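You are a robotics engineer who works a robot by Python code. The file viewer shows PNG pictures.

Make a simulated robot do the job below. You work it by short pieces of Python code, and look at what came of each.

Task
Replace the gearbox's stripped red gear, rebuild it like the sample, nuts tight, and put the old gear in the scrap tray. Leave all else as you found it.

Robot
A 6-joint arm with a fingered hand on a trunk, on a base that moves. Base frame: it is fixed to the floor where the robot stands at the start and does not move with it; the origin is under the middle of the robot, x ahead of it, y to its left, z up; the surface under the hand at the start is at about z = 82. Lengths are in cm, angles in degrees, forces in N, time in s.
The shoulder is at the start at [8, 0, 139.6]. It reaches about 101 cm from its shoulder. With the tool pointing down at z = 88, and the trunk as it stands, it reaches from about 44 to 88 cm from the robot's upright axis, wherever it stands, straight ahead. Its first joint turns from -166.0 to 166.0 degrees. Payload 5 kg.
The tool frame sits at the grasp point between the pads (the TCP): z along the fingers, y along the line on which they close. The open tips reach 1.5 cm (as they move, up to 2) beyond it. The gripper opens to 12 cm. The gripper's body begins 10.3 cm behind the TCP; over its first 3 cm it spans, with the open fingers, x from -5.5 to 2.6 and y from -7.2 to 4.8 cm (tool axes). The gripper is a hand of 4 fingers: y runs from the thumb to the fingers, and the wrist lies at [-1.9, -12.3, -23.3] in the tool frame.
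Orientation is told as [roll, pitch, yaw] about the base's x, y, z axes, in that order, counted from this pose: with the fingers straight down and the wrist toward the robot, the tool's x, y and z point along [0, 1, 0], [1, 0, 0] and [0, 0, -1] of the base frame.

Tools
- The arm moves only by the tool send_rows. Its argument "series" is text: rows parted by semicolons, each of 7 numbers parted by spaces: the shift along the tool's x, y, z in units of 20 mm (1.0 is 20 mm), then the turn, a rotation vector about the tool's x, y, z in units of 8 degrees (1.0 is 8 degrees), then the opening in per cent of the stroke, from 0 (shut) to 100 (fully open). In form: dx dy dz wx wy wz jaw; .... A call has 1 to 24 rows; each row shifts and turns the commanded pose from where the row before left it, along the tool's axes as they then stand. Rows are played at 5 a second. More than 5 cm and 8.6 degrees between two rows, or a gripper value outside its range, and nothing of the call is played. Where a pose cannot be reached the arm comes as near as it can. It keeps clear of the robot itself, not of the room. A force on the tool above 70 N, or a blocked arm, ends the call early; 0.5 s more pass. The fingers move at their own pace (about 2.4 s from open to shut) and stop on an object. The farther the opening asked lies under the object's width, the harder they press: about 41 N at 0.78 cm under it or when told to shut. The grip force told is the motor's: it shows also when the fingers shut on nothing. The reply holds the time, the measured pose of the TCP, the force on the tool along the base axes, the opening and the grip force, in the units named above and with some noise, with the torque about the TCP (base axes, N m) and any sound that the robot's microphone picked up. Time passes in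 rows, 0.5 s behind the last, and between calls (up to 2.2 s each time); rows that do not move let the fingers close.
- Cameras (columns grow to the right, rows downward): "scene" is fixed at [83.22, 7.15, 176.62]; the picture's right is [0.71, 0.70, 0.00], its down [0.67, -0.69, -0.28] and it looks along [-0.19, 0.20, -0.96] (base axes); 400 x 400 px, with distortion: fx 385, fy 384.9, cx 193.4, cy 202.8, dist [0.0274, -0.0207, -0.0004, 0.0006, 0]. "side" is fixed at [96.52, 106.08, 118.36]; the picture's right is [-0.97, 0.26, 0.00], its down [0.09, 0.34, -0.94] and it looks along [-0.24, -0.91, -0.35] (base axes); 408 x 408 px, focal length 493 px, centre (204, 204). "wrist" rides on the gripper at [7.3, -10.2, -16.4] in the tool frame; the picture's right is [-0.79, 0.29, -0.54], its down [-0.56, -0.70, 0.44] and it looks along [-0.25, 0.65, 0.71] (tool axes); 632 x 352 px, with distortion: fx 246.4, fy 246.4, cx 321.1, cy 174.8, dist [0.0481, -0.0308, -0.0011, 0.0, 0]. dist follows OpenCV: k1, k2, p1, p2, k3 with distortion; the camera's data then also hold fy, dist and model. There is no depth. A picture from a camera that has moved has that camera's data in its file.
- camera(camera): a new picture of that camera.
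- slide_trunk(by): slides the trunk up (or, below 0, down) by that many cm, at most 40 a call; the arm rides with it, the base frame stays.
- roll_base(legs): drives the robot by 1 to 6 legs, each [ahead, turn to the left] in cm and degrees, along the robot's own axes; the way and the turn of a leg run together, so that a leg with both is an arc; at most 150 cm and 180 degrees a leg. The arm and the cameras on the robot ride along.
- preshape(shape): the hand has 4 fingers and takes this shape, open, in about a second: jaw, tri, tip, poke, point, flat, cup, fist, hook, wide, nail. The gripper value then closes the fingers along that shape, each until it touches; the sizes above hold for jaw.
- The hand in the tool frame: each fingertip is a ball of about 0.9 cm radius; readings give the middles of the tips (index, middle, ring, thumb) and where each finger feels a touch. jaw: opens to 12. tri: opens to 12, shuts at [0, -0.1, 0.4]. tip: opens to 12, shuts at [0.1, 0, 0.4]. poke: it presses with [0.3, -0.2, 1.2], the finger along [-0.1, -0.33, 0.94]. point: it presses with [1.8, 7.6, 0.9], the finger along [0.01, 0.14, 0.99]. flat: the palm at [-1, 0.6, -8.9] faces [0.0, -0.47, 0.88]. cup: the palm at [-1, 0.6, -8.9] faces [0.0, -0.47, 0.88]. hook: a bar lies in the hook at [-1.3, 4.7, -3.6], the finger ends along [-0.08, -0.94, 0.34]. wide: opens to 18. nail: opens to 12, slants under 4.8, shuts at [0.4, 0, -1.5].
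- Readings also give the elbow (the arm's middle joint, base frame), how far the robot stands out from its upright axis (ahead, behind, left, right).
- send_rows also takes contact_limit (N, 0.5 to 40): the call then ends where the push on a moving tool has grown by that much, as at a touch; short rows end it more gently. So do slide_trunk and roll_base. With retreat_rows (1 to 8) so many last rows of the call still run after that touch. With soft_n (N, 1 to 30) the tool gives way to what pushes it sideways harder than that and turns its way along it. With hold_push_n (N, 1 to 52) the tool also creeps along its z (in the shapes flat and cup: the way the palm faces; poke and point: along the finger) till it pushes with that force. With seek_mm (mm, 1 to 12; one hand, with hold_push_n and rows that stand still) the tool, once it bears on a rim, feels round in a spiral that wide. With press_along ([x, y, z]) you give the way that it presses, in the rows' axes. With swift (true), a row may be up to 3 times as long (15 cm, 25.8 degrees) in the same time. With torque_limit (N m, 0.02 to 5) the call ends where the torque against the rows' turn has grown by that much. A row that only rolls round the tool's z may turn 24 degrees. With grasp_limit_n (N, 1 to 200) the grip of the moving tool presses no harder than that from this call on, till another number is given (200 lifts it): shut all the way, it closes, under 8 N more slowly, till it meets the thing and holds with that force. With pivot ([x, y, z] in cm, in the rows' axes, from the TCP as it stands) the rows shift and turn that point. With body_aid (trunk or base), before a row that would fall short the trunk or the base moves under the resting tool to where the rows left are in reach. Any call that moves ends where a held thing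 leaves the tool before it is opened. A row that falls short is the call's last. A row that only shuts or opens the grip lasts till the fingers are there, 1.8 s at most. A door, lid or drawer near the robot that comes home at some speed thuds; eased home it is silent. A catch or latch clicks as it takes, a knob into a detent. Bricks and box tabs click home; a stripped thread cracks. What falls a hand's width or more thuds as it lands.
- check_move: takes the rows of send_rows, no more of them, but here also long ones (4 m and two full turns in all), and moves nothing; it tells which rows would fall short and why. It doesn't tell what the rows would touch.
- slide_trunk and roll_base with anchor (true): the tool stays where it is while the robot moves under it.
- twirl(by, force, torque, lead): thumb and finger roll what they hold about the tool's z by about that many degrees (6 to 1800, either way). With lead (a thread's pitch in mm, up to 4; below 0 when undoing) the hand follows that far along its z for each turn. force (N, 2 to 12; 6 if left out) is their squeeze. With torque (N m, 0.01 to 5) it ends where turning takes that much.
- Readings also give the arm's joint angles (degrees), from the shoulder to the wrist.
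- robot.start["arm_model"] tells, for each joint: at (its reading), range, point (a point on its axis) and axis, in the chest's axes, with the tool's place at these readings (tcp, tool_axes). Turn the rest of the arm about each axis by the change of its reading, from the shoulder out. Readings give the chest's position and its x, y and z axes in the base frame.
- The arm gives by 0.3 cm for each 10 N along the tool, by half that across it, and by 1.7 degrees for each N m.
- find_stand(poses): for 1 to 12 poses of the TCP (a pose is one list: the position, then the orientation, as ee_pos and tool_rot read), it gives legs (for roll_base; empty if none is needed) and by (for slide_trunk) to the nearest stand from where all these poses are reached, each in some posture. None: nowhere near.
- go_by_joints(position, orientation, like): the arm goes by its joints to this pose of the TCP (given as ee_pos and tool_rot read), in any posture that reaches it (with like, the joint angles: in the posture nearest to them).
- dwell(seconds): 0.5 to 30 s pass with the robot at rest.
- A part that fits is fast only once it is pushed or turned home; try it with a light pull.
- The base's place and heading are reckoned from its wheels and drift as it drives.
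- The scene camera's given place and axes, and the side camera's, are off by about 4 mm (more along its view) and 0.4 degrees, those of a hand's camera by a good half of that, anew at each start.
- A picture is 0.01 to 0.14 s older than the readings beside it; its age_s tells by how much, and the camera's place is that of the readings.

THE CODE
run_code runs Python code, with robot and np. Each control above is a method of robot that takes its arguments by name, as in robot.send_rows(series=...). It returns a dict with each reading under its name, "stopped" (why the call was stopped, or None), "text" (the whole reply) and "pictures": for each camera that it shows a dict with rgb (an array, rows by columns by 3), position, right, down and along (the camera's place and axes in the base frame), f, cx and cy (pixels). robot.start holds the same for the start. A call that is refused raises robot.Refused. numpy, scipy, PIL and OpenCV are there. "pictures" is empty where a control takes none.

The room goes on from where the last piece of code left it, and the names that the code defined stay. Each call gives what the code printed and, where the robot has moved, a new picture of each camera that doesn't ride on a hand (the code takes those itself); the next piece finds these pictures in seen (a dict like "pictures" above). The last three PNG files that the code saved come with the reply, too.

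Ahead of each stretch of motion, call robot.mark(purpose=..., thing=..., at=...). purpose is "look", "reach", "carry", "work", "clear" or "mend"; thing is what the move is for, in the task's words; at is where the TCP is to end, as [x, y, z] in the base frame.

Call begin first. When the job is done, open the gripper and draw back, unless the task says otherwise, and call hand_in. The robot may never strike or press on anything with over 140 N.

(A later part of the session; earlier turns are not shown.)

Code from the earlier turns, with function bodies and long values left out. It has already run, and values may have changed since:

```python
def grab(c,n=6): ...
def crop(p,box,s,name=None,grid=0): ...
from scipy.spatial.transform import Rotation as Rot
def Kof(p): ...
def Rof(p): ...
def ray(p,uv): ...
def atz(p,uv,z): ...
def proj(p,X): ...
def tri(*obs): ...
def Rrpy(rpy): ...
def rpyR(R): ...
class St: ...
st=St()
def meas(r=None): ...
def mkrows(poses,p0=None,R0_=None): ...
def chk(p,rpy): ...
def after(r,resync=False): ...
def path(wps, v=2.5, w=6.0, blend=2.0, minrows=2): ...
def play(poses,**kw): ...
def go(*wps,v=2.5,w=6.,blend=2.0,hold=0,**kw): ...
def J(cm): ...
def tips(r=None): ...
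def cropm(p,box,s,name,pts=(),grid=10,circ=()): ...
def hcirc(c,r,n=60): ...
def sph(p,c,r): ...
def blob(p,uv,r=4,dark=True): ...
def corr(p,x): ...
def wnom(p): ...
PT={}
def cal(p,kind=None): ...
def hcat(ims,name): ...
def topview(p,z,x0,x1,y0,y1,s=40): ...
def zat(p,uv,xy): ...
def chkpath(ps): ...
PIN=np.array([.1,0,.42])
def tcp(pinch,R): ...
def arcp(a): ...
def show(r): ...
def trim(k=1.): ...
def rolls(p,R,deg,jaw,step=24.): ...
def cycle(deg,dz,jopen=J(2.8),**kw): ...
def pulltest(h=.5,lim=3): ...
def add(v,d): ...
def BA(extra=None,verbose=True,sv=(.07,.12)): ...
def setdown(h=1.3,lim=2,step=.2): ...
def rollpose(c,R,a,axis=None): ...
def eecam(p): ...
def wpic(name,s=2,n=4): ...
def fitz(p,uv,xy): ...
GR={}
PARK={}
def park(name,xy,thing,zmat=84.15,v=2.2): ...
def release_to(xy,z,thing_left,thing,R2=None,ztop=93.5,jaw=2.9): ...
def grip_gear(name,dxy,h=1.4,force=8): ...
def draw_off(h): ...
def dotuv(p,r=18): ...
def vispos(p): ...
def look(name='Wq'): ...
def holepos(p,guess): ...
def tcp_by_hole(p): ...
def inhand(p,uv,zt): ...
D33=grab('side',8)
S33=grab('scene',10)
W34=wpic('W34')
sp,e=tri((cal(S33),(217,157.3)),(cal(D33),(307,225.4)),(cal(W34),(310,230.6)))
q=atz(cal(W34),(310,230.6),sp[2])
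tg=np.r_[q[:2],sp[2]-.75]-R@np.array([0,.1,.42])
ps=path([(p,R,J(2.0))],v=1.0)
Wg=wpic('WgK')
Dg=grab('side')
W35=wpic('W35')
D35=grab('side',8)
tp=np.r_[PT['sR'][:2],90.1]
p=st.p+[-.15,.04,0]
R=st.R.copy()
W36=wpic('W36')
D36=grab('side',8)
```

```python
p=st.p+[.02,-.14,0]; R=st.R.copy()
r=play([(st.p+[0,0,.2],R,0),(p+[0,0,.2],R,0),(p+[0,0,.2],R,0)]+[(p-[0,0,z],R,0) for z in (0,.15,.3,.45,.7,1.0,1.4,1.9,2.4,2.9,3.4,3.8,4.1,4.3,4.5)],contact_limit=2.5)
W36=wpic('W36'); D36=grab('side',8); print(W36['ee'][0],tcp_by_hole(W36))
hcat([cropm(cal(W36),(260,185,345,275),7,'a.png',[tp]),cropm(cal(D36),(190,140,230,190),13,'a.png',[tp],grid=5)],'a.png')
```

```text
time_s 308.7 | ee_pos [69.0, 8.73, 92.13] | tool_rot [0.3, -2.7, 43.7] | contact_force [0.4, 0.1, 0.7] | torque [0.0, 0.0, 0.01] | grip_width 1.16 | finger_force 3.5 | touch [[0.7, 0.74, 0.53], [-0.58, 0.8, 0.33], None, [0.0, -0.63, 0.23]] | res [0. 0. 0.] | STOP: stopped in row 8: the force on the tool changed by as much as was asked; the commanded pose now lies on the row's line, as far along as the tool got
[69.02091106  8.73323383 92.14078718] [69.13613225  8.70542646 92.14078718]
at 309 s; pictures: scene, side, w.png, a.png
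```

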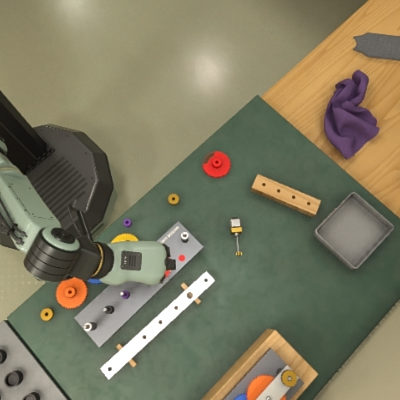

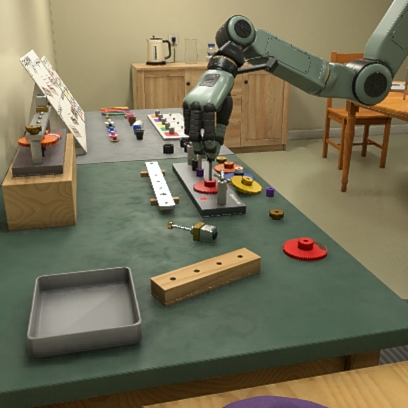

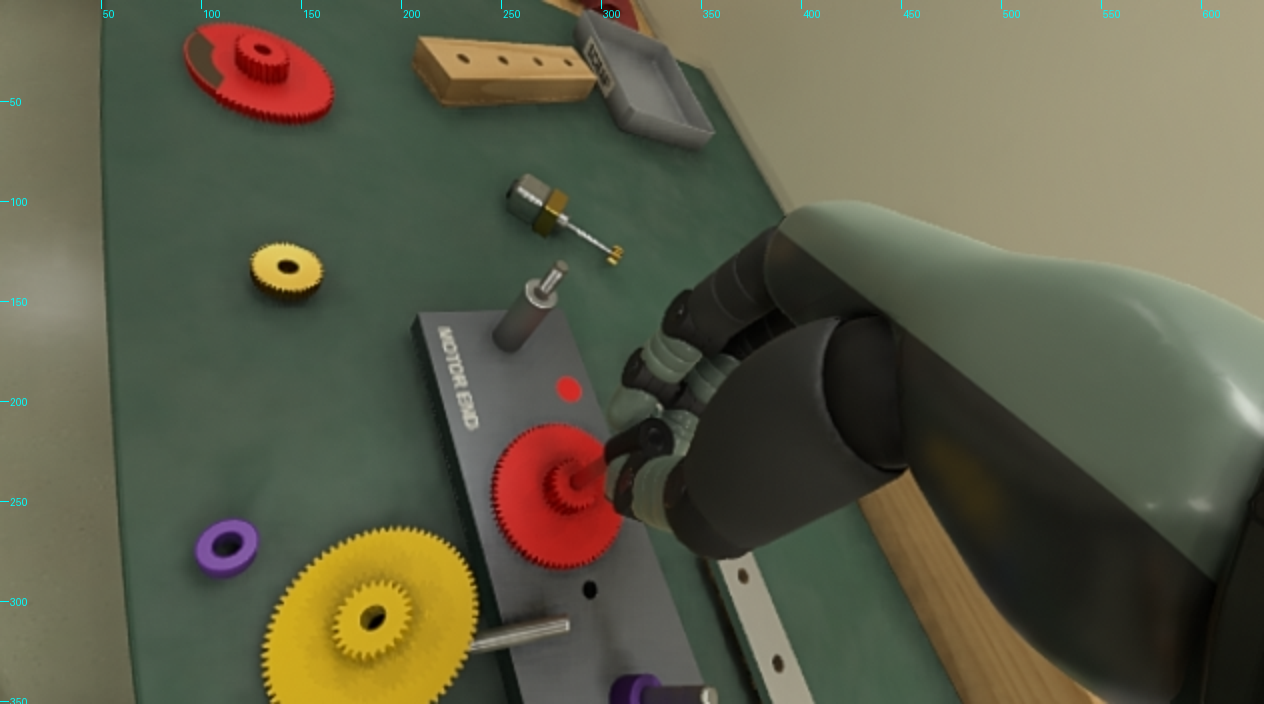

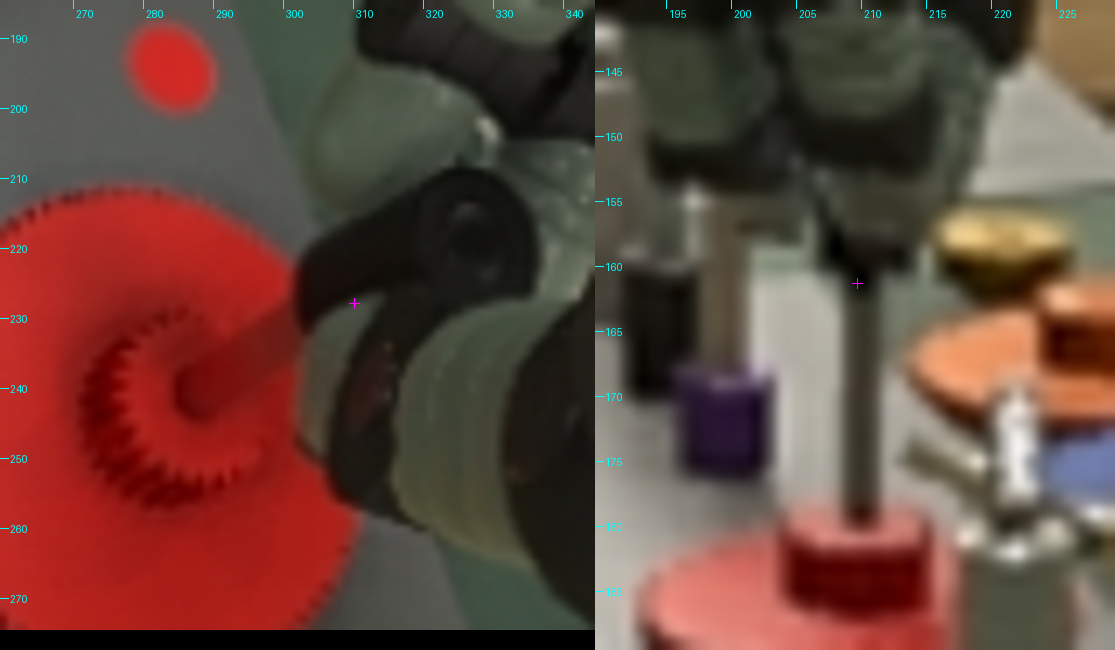

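```python
def bright(p,g=.5):
    q=dict(p); q['rgb']=(255*(p['rgb']/255.)**g).astype(np.uint8); return q
W36=wpic('W36',n=16); D36=grab('side',16); S36=grab('scene')
hcat([crop(bright(W35),(275,200,340,255),11,None,5),crop(bright(W36),(275,200,340,255),11,None,5)],'a.png')
hcat([crop(bright(D35),(200,148,222,182),24,None,2),crop(bright(D36),(200,148,222,182),24,None,2)],'b.png')
```

```text
at 309 s; pictures: w.png, a.png, b.png
```

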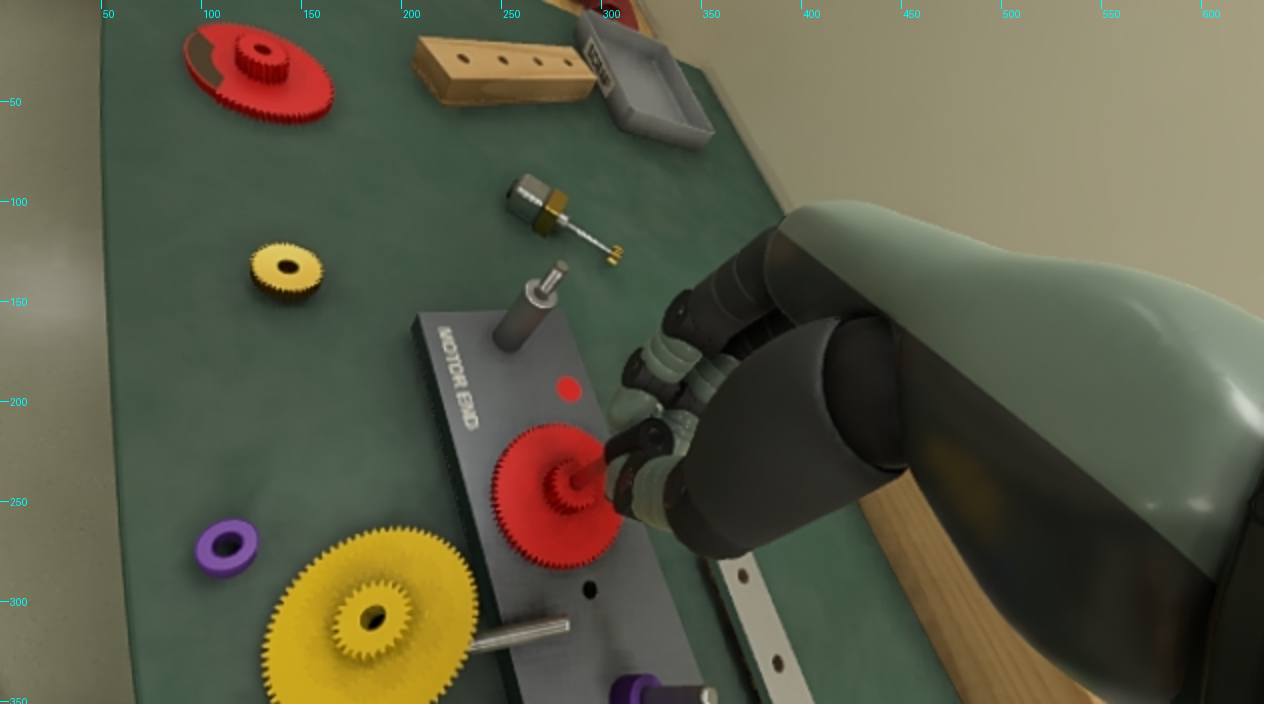

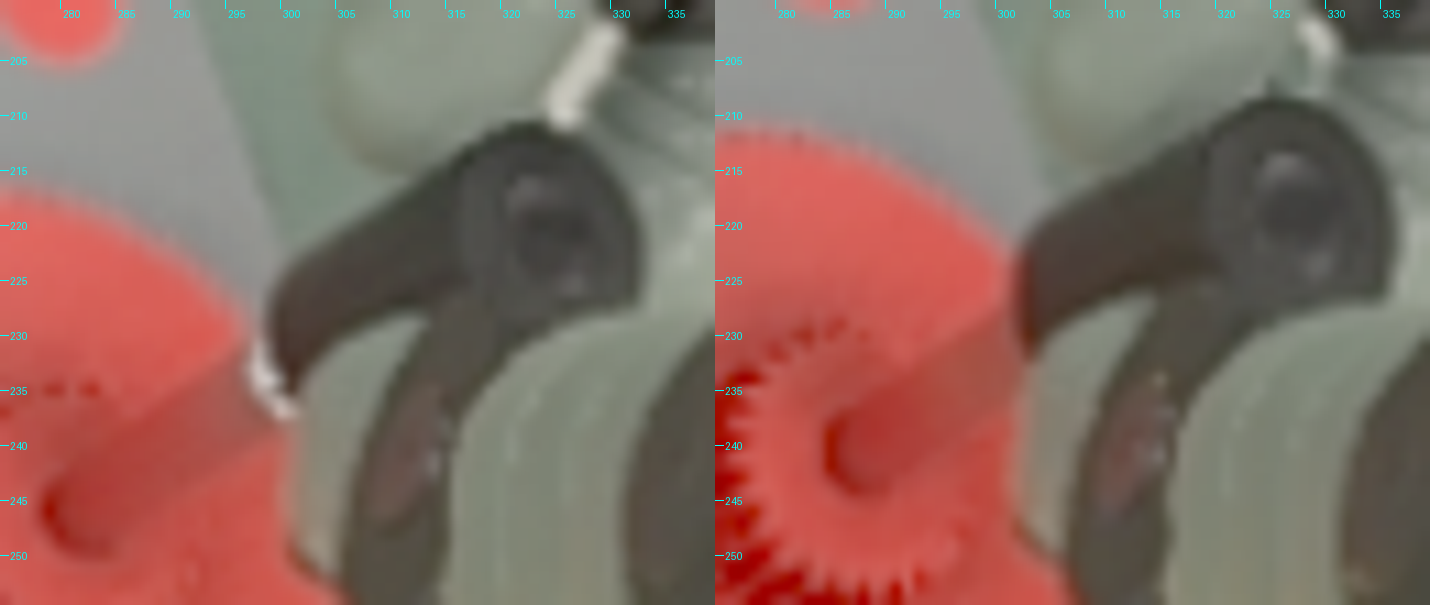

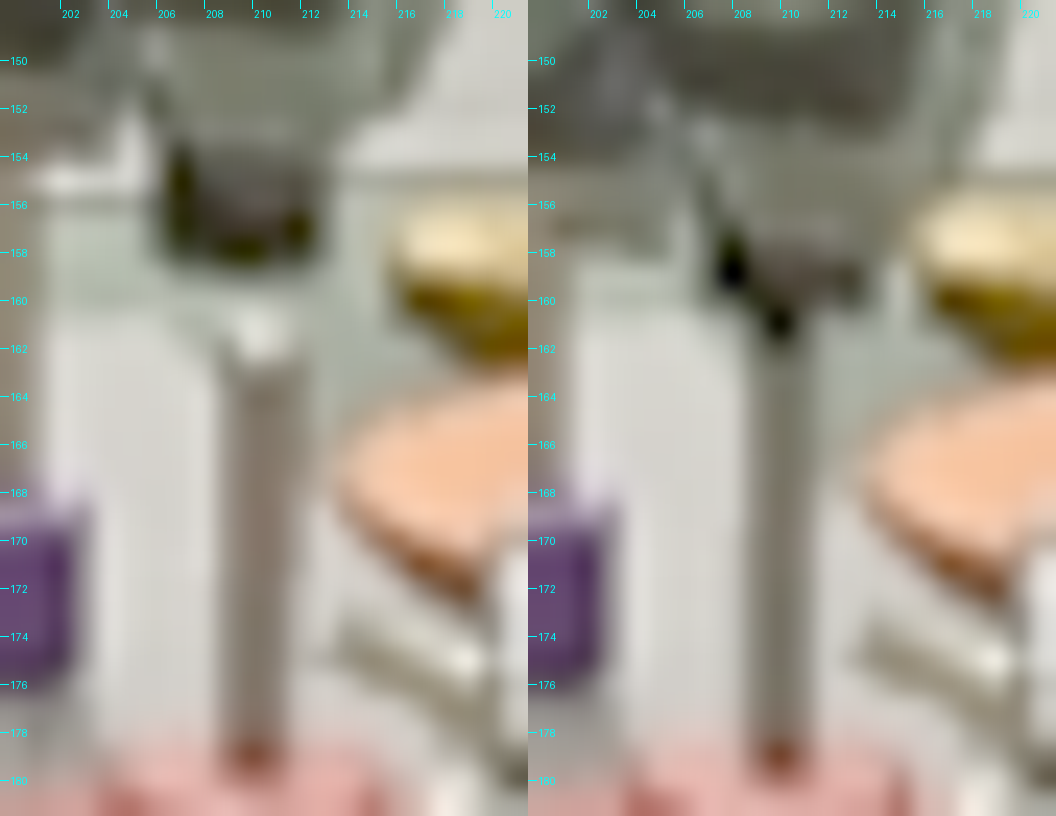

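```python
def vert(R): return [float(x) for x in R.T@np.array([0,0,-1.])]
def circle(p,R,r,n=8,turns=1,jaw=0):
    a=np.linspace(0,2*np.pi*turns,int(n*turns)+1)[1:]; rr=r*np.minimum(1,np.minimum(a,a[-1]-a+1e-6)/1.5+.2)
    return [(p+[q*np.cos(t),q*np.sin(t),0],R,jaw) for q,t in zip(rr,a)]+[(p,R,jaw)]
p=st.p+[.07,.12,0]; R=st.R.copy()
r=play([(st.p+[0,0,.1],R,0),(p+[0,0,.1],R,0),(p+[0,0,.1],R,0)],grasp_limit_n=7)
p=st.p.copy()
r=play([(p,R,0)]*2+circle(p,R,.1,8,1),hold_push_n=2,press_along=vert(R))
print(r['text'][-300:])
W36=wpic('W36'); D36=grab('side',8); print(W36['ee'][0],tcp_by_hole(W36))
hcat([cropm(cal(W36),(260,185,345,275),7,'a.png',[tp]),cropm(cal(D36),(190,140,230,190),13,'a.png',[tp],grid=5)],'a.png')
```

```text
time_s 309.6 | ee_pos [69.27, 8.84, 92.37] | tool_rot [0.3, -2.7, 43.7] | contact_force [0.0, -0.5, -0.4] | torque [0.02, 0.01, 0.01] | grip_width 1.1 | finger_force 5.0 | touch [[0.69, 0.75, 0.5], [-0.57, 0.71, 0.42], None, [0.05, -0.61, 0.16]] | res [ 0.2  -0.01  0.14] | STOP: None
time_s 312.3 | ee_pos [69.18, 8.89, 92.02] | tool_rot [0.3, -2.7, 43.7] | contact_force [-0.4, -0.5, 2.4] | torque [0.0, -0.01, 0.01] | grip_width 1.05 | finger_force 5.4 | touch [[0.74, 0.73, 0.43], [-0.58, 0.76, 0.41], None, [-0.04, -0.58, 0.34]] | res [0. 0. 0.] | STOP: None
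5, -0.48, 104.11]
joints allow a turn about the tool's z of: [140.0, -90.0]
trunk travel left (down, up): [-67.5, 16.5]
robot x, y, heading: [-0.13, -0.04, -0.2]
stands out: [75.7, 29.6, 33.8, 33.8]
chest position: [-0.0, -0.12, 139.57]
chest axes: [[1.0, 0.0, 0.0], [0.0, 1.0, 0.0], [0.0, 0.0, 1.0]]
[69.21476212  8.85325946 92.06521593] [69.1649837   8.80094264 92.06521593]
at 312 s; pictures: scene, side, w.png, a.png
```

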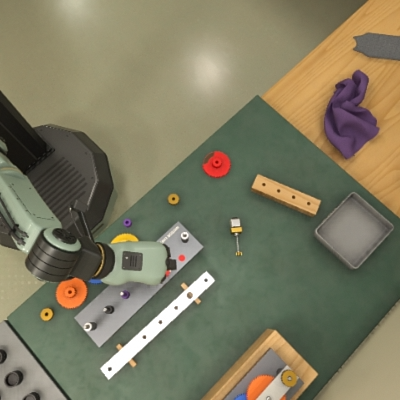

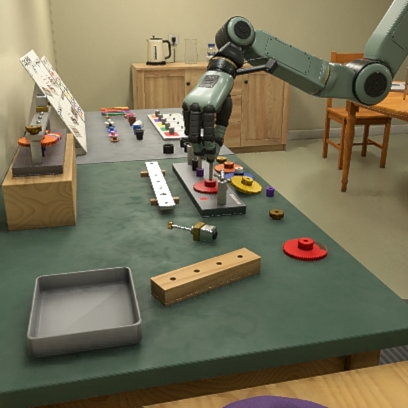

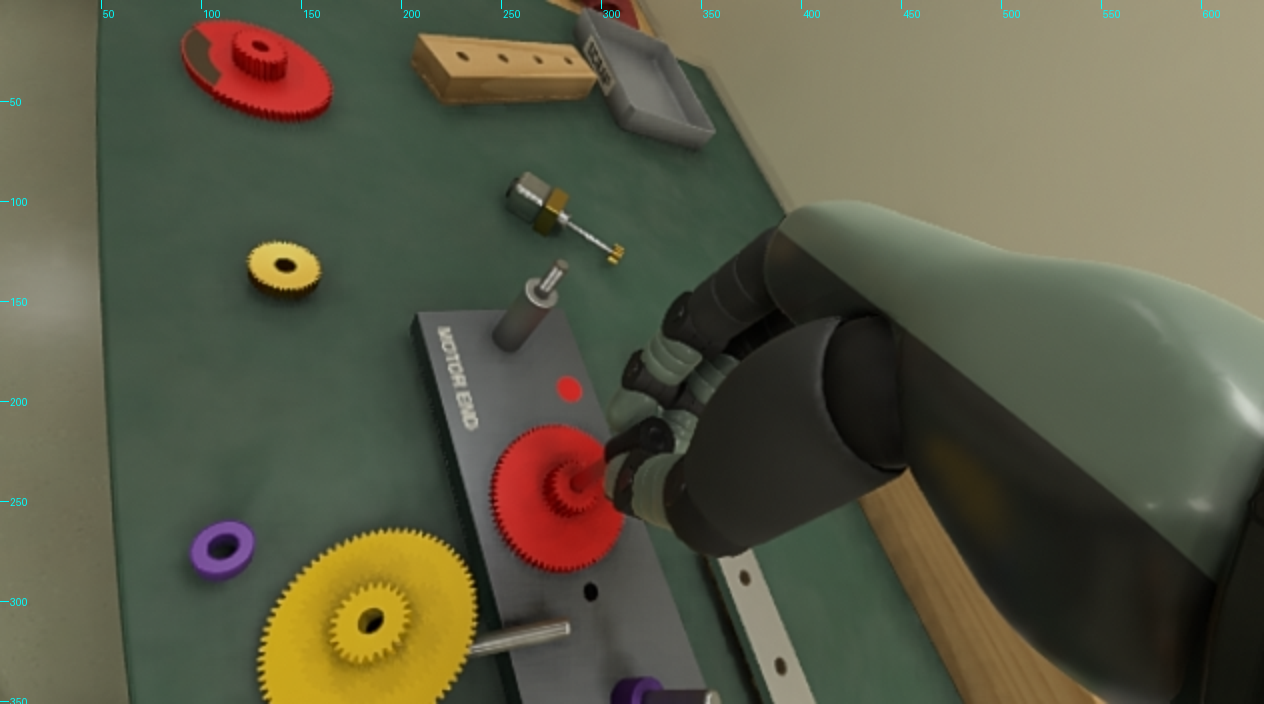

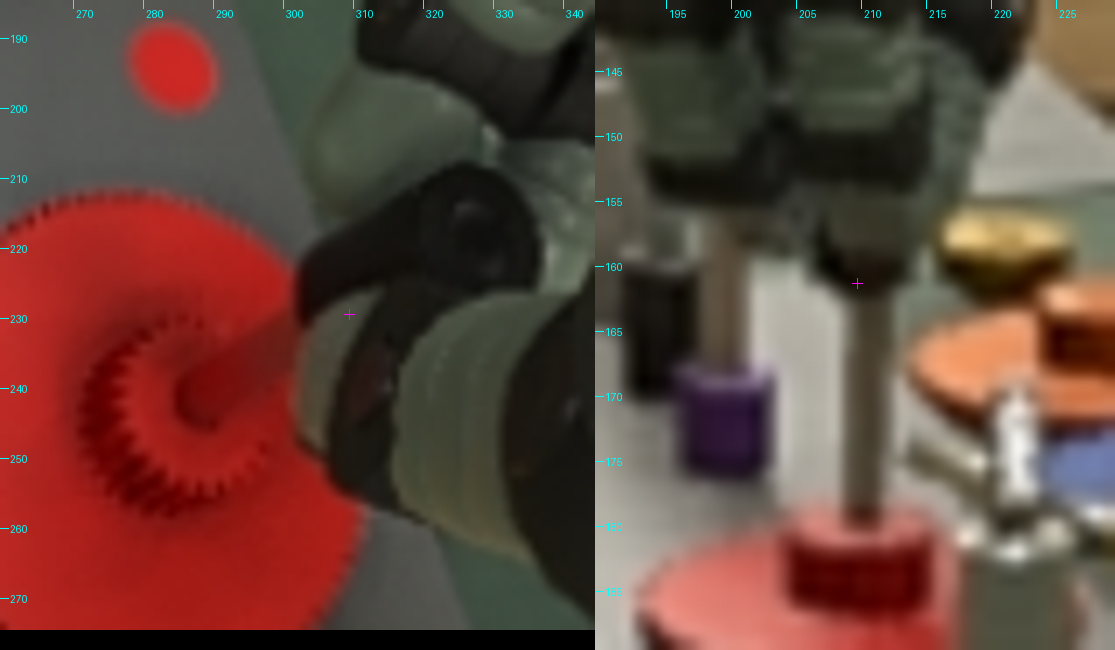

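```python
R=st.R.copy(); p=st.p+[-.1,-.06,0]
c0=st.p+R@np.array([0,.2,2.0]); Rn=Rot.from_euler('x',-2.0,degrees=True).as_matrix()@R
p=c0+[-.1,-.08,0]-Rn@np.array([0,.2,2.0])
r=play([(st.p+[0,0,.2],R,0),(p+[0,0,.2],Rn,0),(p+[0,0,.2],Rn,0)])
p=st.p.copy(); R=Rn
r=play([(p,R,0)]*4+circle(p,R,.22,10,1.5)+[(p,R,0)]*3,hold_push_n=1.5,press_along=vert(R))
W36=wpic('W36'); D36=grab('side',8); print(W36['ee'][0],tcp_by_hole(W36))
hcat([cropm(bright(cal(W36)),(260,185,345,275),7,'a.png',[tp]),cropm(bright(cal(D36)),(190,140,230,190),13,'a.png',[tp],grid=5)],'a.png')
```

```text
time_s 313.3 | ee_pos [69.13, 8.84, 92.09] | tool_rot [-1.1, -1.4, 43.7] | contact_force [-0.7, 0.3, 0.0] | torque [0.02, -0.04, 0.0] | grip_width 0.96 | finger_force 5.1 | touch [[0.79, 0.69, 0.51], [-0.56, 0.73, 0.48], None, [0.13, -0.65, 0.34]] | res [ 0.05 -0.04 -0.14] | STOP: None
time_s 318.1 | ee_pos [69.06, 8.87, 90.62] | tool_rot [-1.0, -1.3, 43.8] | contact_force [0.5, -0.2, 0.2] | mean force [0.04, -0.28, 0.0] | torque [0.0, 0.0, 0.0] | grip_width 0.97 | finger_force 4.5 | touch [[0.78, 0.74, 0.49], [-0.55, 0.79, 0.45], None, [0.04, -0.59, 0.27]] | res [0. 0. 0.] | STOP: None
[69.07161053  8.89373745 90.59932321] [69.16427753  8.78629678 90.59932321]
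at 318 s; pictures: scene, side, w.png, a.png
```

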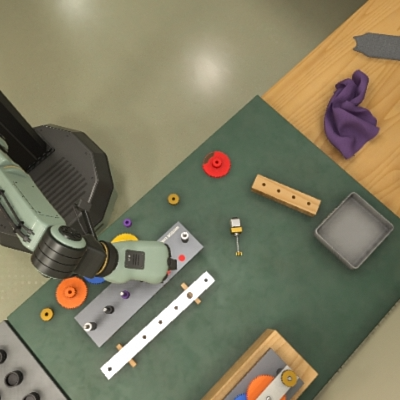

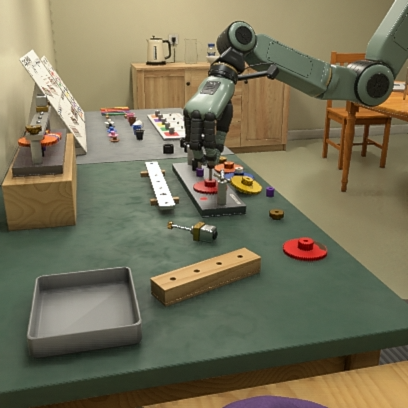

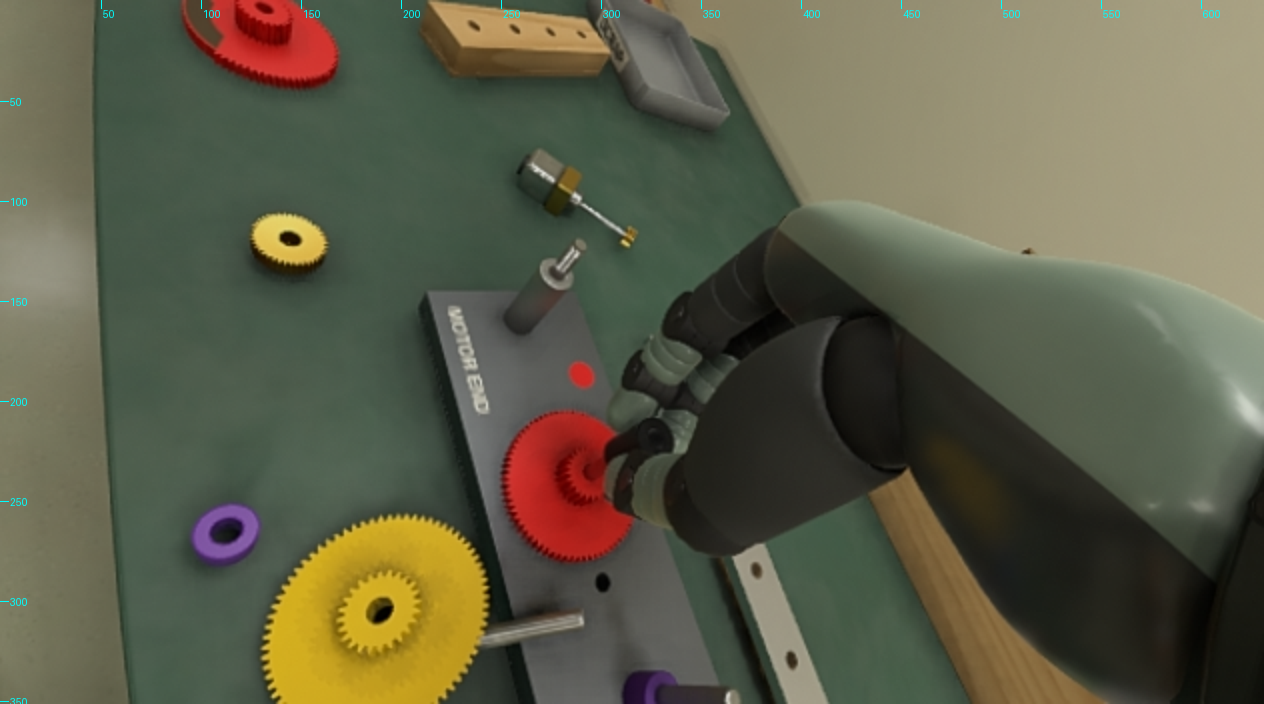

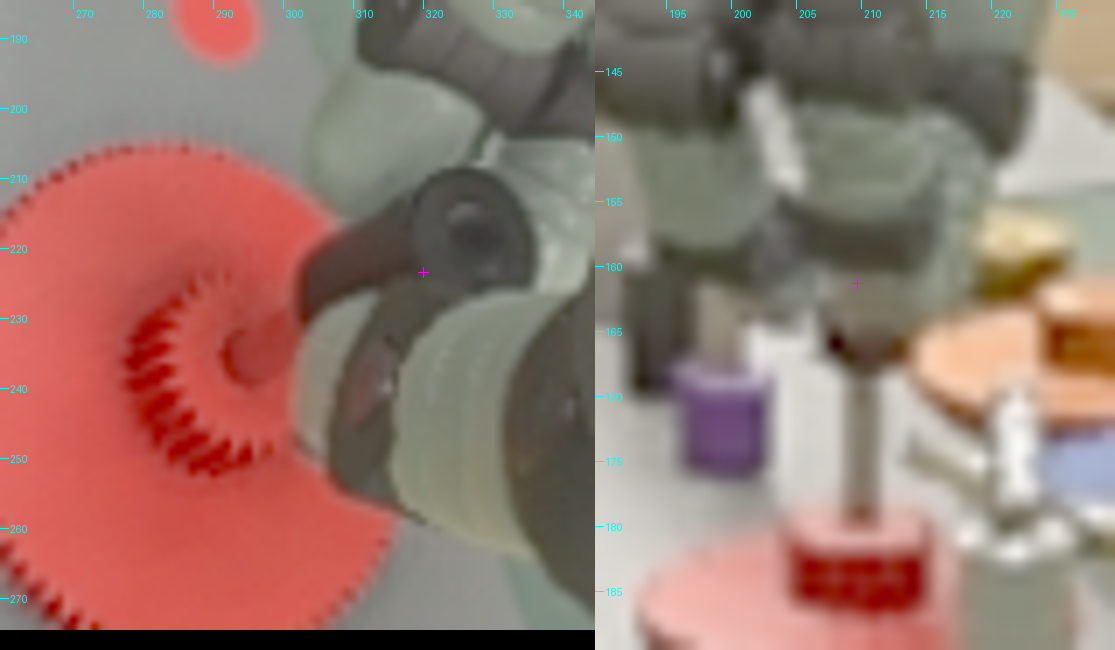

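```python
import inspect
print(st.p, rpyR(st.R), st.jaw)
```

```text
[69.06  8.87 90.62] [-1.  -1.3 43.8] 0
at 318 s; pictures: none, as the robot has not moved
```

```python
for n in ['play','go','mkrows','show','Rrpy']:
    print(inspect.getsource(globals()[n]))
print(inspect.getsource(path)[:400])
print(PT); print(PIN); print(PARK); print(GR.keys())
S=grab('scene'); D=grab('side'); W=wpic('blk_now')
crop(S,(0,0,400,400),2,'s.png',50); crop(D,(0,0,408,408),2,'d.png',50)
print(st.last['text'])
```

```text
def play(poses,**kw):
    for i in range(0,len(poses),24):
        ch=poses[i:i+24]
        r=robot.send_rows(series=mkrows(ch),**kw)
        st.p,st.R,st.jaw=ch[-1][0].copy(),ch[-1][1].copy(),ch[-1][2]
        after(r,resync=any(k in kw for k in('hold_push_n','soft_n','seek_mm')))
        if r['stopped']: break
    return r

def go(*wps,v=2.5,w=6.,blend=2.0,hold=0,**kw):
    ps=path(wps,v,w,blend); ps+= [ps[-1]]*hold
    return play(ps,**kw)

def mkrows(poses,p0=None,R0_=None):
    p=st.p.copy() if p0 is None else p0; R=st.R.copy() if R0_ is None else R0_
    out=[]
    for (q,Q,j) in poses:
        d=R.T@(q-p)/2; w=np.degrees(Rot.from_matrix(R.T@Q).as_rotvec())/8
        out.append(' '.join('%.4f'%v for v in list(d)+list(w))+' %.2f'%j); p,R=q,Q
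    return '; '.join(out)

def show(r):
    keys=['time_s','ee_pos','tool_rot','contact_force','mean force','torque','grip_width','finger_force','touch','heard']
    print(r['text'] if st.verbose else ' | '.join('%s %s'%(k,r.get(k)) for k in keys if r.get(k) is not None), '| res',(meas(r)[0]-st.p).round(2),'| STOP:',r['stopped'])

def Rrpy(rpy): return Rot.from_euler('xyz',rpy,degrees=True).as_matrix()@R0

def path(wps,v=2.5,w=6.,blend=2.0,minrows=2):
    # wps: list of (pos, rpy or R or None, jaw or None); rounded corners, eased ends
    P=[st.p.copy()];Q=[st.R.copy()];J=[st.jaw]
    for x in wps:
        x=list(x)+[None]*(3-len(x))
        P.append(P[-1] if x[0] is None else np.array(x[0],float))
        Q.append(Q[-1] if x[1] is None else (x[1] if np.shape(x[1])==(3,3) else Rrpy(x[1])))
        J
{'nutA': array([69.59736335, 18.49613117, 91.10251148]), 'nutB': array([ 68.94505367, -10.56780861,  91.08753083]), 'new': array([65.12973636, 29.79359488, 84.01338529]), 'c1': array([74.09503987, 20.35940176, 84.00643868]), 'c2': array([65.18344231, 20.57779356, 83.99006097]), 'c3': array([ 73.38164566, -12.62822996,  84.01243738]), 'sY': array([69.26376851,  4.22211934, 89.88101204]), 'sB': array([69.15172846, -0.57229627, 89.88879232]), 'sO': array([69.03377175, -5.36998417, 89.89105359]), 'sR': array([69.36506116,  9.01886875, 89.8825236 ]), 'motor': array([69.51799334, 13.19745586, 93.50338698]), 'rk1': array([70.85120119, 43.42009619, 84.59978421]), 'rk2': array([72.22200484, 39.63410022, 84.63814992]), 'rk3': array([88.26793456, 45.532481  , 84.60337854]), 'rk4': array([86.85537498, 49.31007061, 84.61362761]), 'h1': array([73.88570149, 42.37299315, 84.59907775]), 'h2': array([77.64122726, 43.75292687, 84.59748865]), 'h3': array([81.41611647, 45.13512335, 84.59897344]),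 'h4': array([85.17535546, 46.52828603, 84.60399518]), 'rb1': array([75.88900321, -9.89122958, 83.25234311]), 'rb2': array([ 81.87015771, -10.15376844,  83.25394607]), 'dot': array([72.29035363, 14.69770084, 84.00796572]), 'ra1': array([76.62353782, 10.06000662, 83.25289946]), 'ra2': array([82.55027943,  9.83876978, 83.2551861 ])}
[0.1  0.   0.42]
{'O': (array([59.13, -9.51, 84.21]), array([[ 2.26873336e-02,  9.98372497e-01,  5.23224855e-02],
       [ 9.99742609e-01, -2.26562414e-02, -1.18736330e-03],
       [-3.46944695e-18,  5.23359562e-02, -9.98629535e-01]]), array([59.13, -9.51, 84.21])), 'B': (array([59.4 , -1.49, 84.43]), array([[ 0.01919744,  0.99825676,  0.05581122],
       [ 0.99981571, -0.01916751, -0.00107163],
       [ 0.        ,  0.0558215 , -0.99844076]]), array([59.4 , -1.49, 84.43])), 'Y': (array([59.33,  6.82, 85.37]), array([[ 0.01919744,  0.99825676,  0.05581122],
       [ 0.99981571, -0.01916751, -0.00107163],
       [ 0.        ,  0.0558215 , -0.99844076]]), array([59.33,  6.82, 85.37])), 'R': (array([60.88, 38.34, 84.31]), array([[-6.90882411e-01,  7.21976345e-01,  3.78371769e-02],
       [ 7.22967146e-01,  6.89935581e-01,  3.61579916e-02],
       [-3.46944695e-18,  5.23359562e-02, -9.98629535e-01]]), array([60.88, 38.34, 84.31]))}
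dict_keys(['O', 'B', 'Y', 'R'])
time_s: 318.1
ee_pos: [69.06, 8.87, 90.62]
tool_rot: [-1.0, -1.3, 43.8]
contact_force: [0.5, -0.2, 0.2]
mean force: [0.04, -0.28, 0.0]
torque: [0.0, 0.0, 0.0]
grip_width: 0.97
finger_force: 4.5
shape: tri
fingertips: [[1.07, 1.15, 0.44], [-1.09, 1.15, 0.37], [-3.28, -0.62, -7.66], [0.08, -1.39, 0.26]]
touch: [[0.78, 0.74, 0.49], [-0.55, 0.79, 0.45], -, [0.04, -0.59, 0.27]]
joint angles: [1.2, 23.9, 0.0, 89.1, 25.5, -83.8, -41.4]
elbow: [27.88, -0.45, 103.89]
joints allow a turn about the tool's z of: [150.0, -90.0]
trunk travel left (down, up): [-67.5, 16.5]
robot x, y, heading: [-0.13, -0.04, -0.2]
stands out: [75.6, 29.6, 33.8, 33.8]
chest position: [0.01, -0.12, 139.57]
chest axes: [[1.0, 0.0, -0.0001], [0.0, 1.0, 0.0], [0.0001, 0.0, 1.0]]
at 318 s; pictures: w.png, s.png, d.png
```

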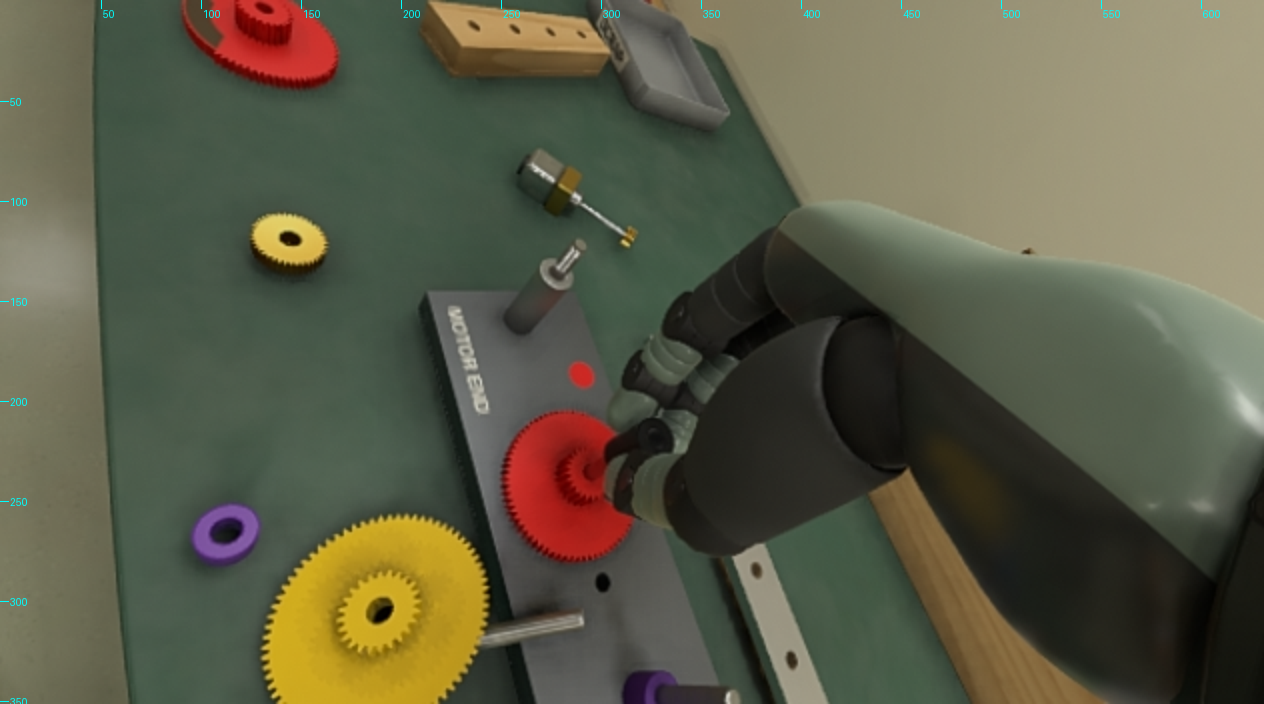

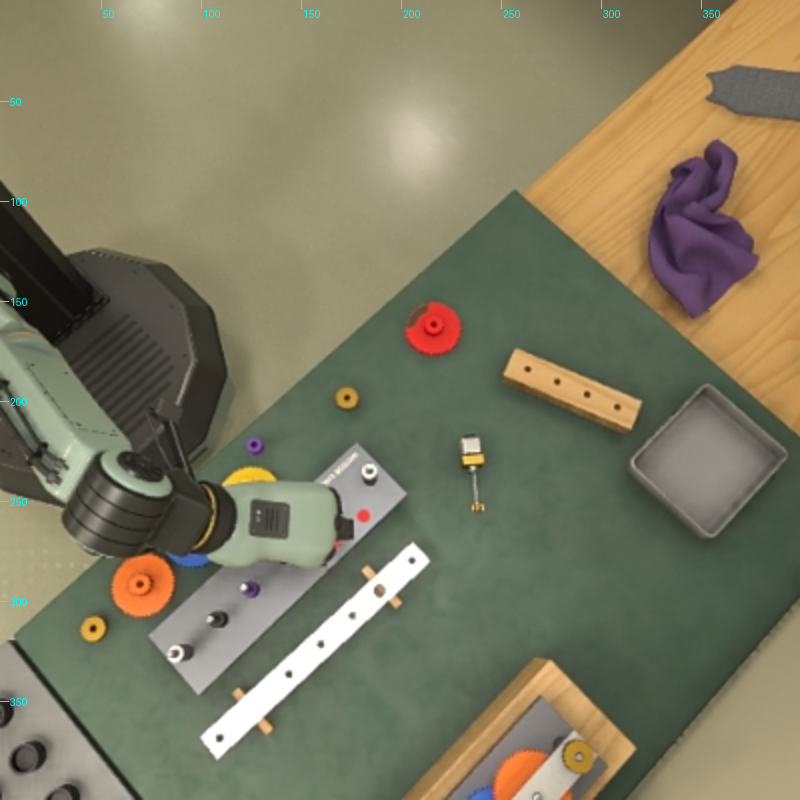

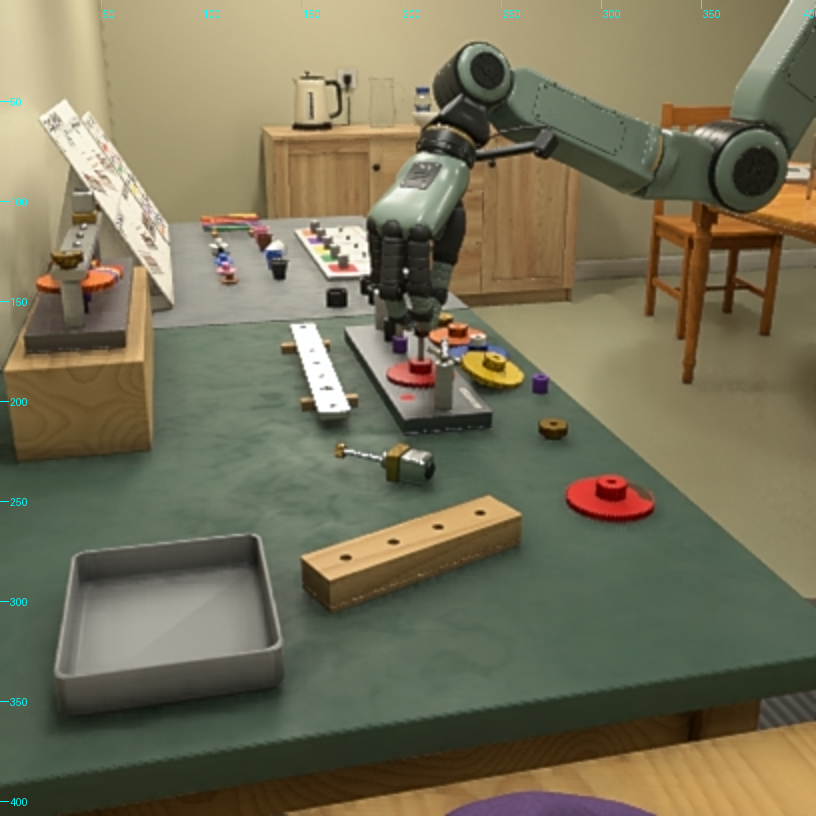

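```python
p,R=st.p.copy(),st.R.copy()
robot.mark(purpose='carry',thing='black spacer',at=[69.1,8.9,87.7])
zs=[.3,.75,1.25,1.75,2.2,2.5,2.7,2.85,3.0]
r=play([(p+[.01*k,0,-z],R,0) for k,z in enumerate(zs)],contact_limit=2.5)
W=wpic('blk_down'); D=grab('side'); crop(D,(170,130,260,210),9,'d.png',10)
```

```text
time_s 320.6 | ee_pos [69.21, 8.78, 87.93] | tool_rot [-1.2, -1.4, 43.7] | contact_force [-0.4, -0.7, 1.3] | torque [-0.02, 0.02, 0.04] | grip_width 0.88 | finger_force 5.6 | touch [[0.67, 0.65, 0.5], [-0.62, 0.82, 0.33], None, [0.0, -0.57, 0.31]] | res [0. 0. 0.] | STOP: stopped in row 9: the force on the tool changed by as much as was asked; the commanded pose now lies on the row's line, as far along as the tool got
at 321 s; pictures: scene, side, w.png, d.png
```

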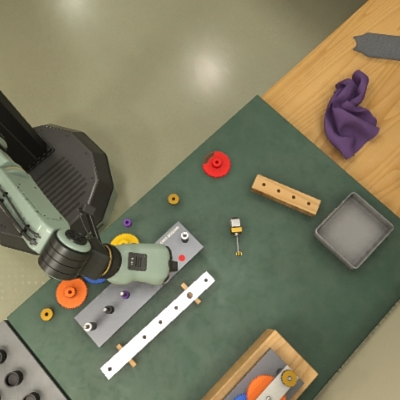

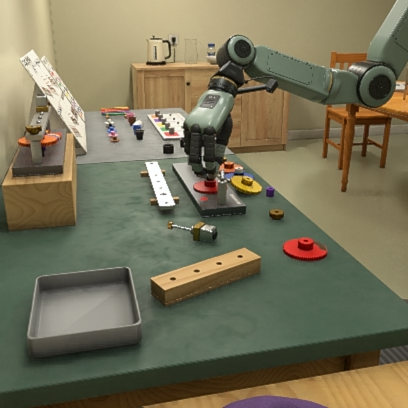

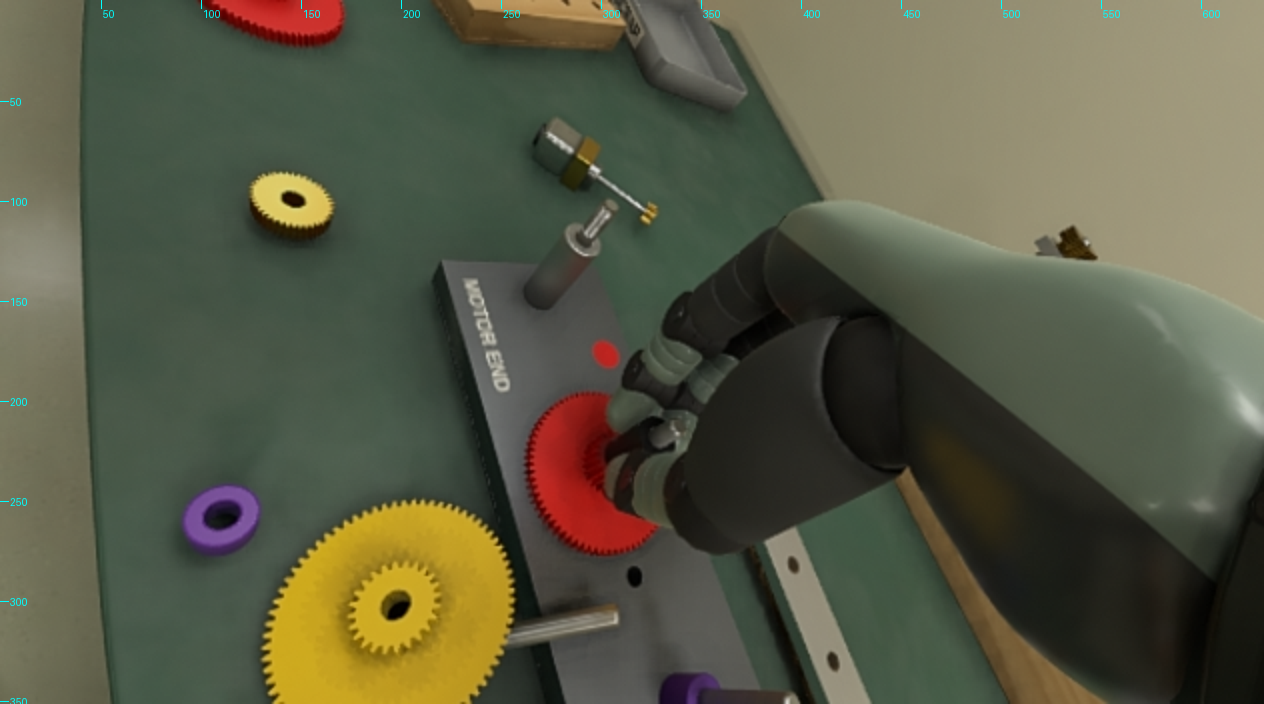

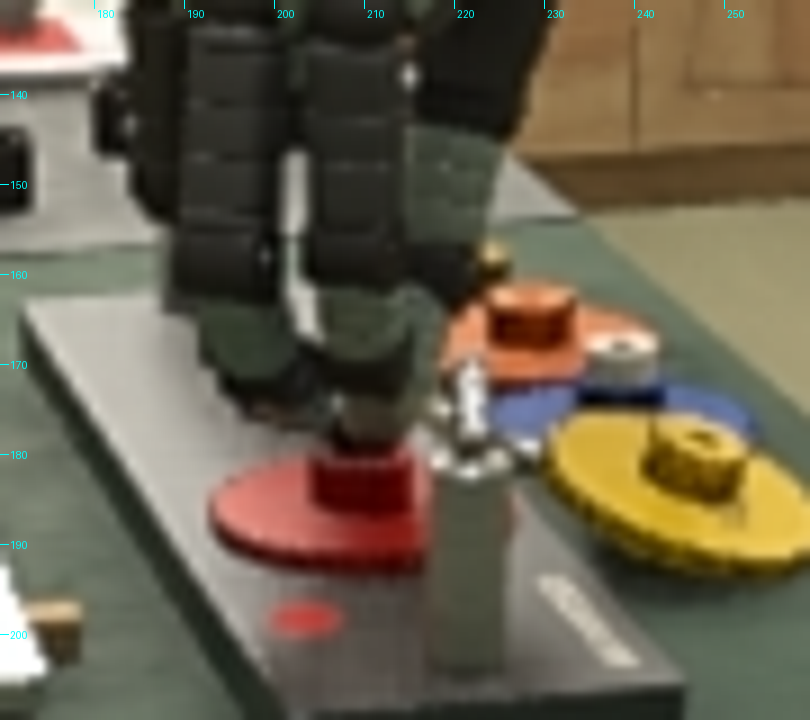

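```python
E=np.array([66.96,3.71,85.42]); d=np.array([0.87,-0.30,0.39]); d/=np.linalg.norm(d)
c=cal(W); cropm(c|{'rgb':W['rgb']},(230,270,340,345),9,'a.png',pts=[E,E-2*d,E-3.3*d,(69.3,4.2,84.0),PT['dot']],grid=10)
print(proj(c,[PT['dot'],(69.3,4.2,84.0),PT['c2']]), blob(W,(317,288),5))
P0=E-.65*d
def shaftpose(a,lift=0,xy=None,yaw=71):
    h=np.array([np.cos(np.radians(yaw)),np.sin(np.radians(yaw)),0])
    R=Rot.from_rotvec(h*np.radians(-(a-23))).as_matrix()@Rrpy((0,0,yaw))
    z=82.2+.4*np.cos(np.radians(a))+6.65*np.sin(np.radians(a))+lift
    xy=P0[:2] if xy is None else xy
    return tcp((xy[0],xy[1],z),R),R
for a in (23,45,70,90):
    p,R=shaftpose(a,0 if a<60 else 2.2); print(a,p.round(2),rpyR(R),'shaft dir',(R@Rrpy((0,0,71)).T@d).round(2),'wrist',(p+R@[-1.9,-12.3,-23.3]).round(1),'cam',(p+R@[7.3,-10.2,-16.4]).round(1))
ps=[shaftpose(a,0 if a<60 else 2.2)+(0,) for a in (23,35,45,60,70,80,90)]+[shaftpose(90,2.2,(69.3,4.2))+(0,),shaftpose(90,.6,(69.3,4.2))+(0,)]
print(robot.check_move(series=mkrows(ps))['text'])
```

```text
[[301.4611061  176.4634635 ]
 [316.28050788 287.39141544]
 [219.52237493 128.87519505]] (np.float64(316.83), np.float64(287.92))
23 [66.49  3.87 85.59] [ 0.  0. 71.] shaft dir [ 0.87 -0.3   0.39] wrist [ 64.3  -8.4 108.9] cam [ 56.3  -3.4 102. ]
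45 [66.33  3.93 87.61] [-2.20000000e+01  1.27222187e-14  7.10000000e+01] shaft dir [ 0.67 -0.23  0.71] wrist [ 55.7  -5.4 109.9] cam [ 50.8  -1.5 100.1]
70 [66.17  3.98 91.15] [-4.70000000e+01  1.27222187e-14  7.10000000e+01] shaft dir [ 0.32 -0.11  0.94] wrist [ 47.3  -2.5 108.4] cam [46.8 -0.1 97. ]
90 [66.07  4.02 91.31] [-6.70000000e+01  2.54444375e-14  7.10000000e+01] shaft dir [ 0. -0.  1.] wrist [ 42.5  -0.9 102.2] cam [45.8  0.2 91. ]
every row is in reach
fingertips at the last pose, as now bent (base frame): [[69.2, 5.6, 88.5], [70.1, 5.3, 90.5], [63.2, 5.7, 95.7], [68.7, 3.0, 89.6]]
at 321 s; pictures: scene, side, a.png
```

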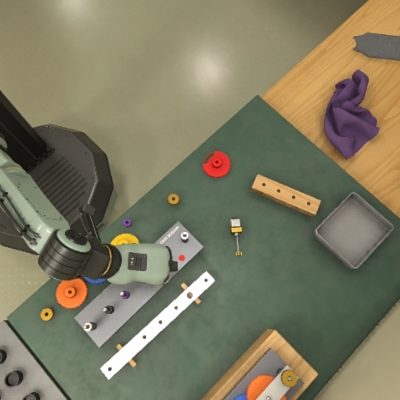

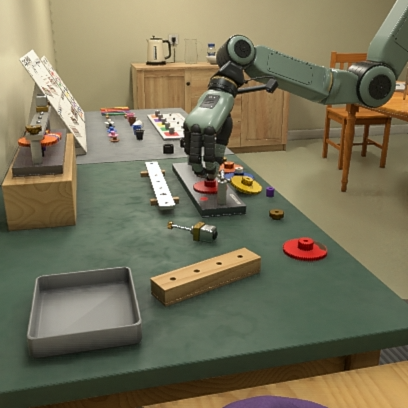

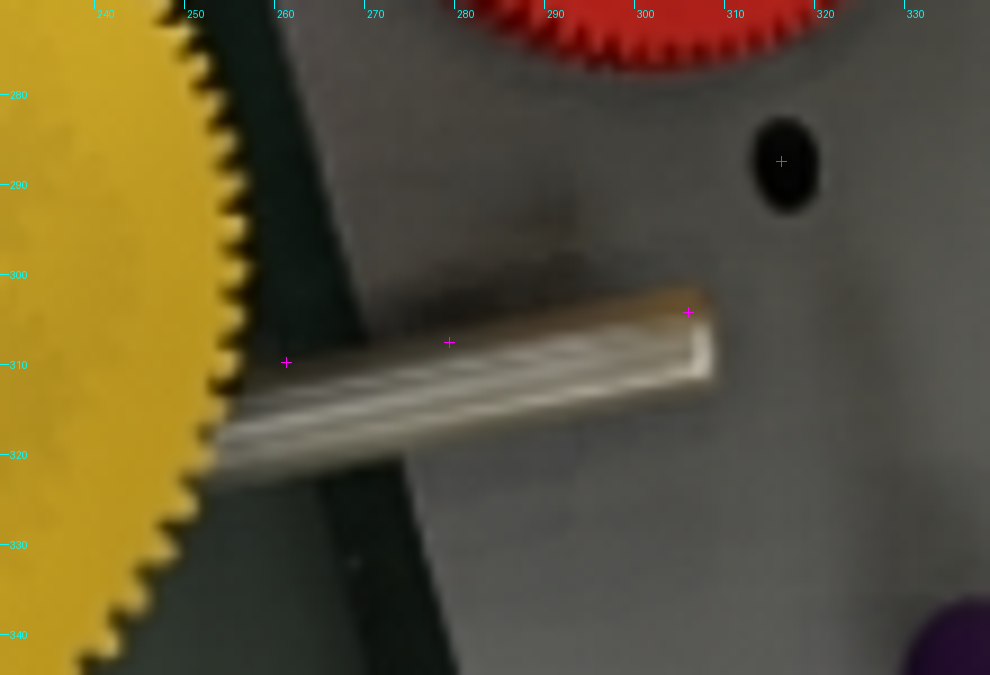

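```python
p,R=st.p.copy(),st.R.copy()
robot.mark(purpose='clear',thing='black spacer',at=[69.2,8.8,93])
play([(p,R,J(2.6))])
robot.mark(purpose='mend',thing='fallen shaft of the yellow gear',at=[66.5,3.7,94])
go(((p[0],p[1],93.3),R,J(2.8)),((66.5,3.7,94.0),(0,0,73),J(3.5)),v=2.2,w=6,blend=1.5)
after(robot.preshape(shape='tip')); st.jaw=100
W1=wpic('sh1'); S=grab('scene'); D=grab('side')
crop(S,(100,215,190,305),9,'s.png',10); crop(D,(170,130,280,210),9,'d.png',10)
```

```text
time_s 322.0 | ee_pos [69.13, 8.9, 87.83] | tool_rot [-1.0, -1.4, 43.8] | contact_force [0.7, 0.1, -0.1] | mean force [0.05, 0.17, 0.58] | torque [-0.01, 0.0, -0.03] | grip_width 2.65 | finger_force 0.0 | res [-0.08  0.12 -0.1 ] | STOP: None
time_s 324.0 | ee_pos [66.46, 3.66, 93.88] | tool_rot [-0.1, 0.0, 73.0] | contact_force [-0.1, 0.5, -0.3] | torque [0.0, -0.02, 0.01] | grip_width 3.5 | finger_force 0.0 | res [-0.04 -0.04 -0.12] | STOP: None
time_s 324.9 | ee_pos [66.47, 3.69, 93.88] | tool_rot [0.0, 0.1, 72.9] | contact_force [0.2, 0.0, 0.2] | torque [-0.03, -0.02, 0.04] | grip_width 11.51 | finger_force 0.2 | res [-0.03 -0.01 -0.12] | STOP: None
at 325 s; pictures: scene, side, w.png, s.png, d.png
```

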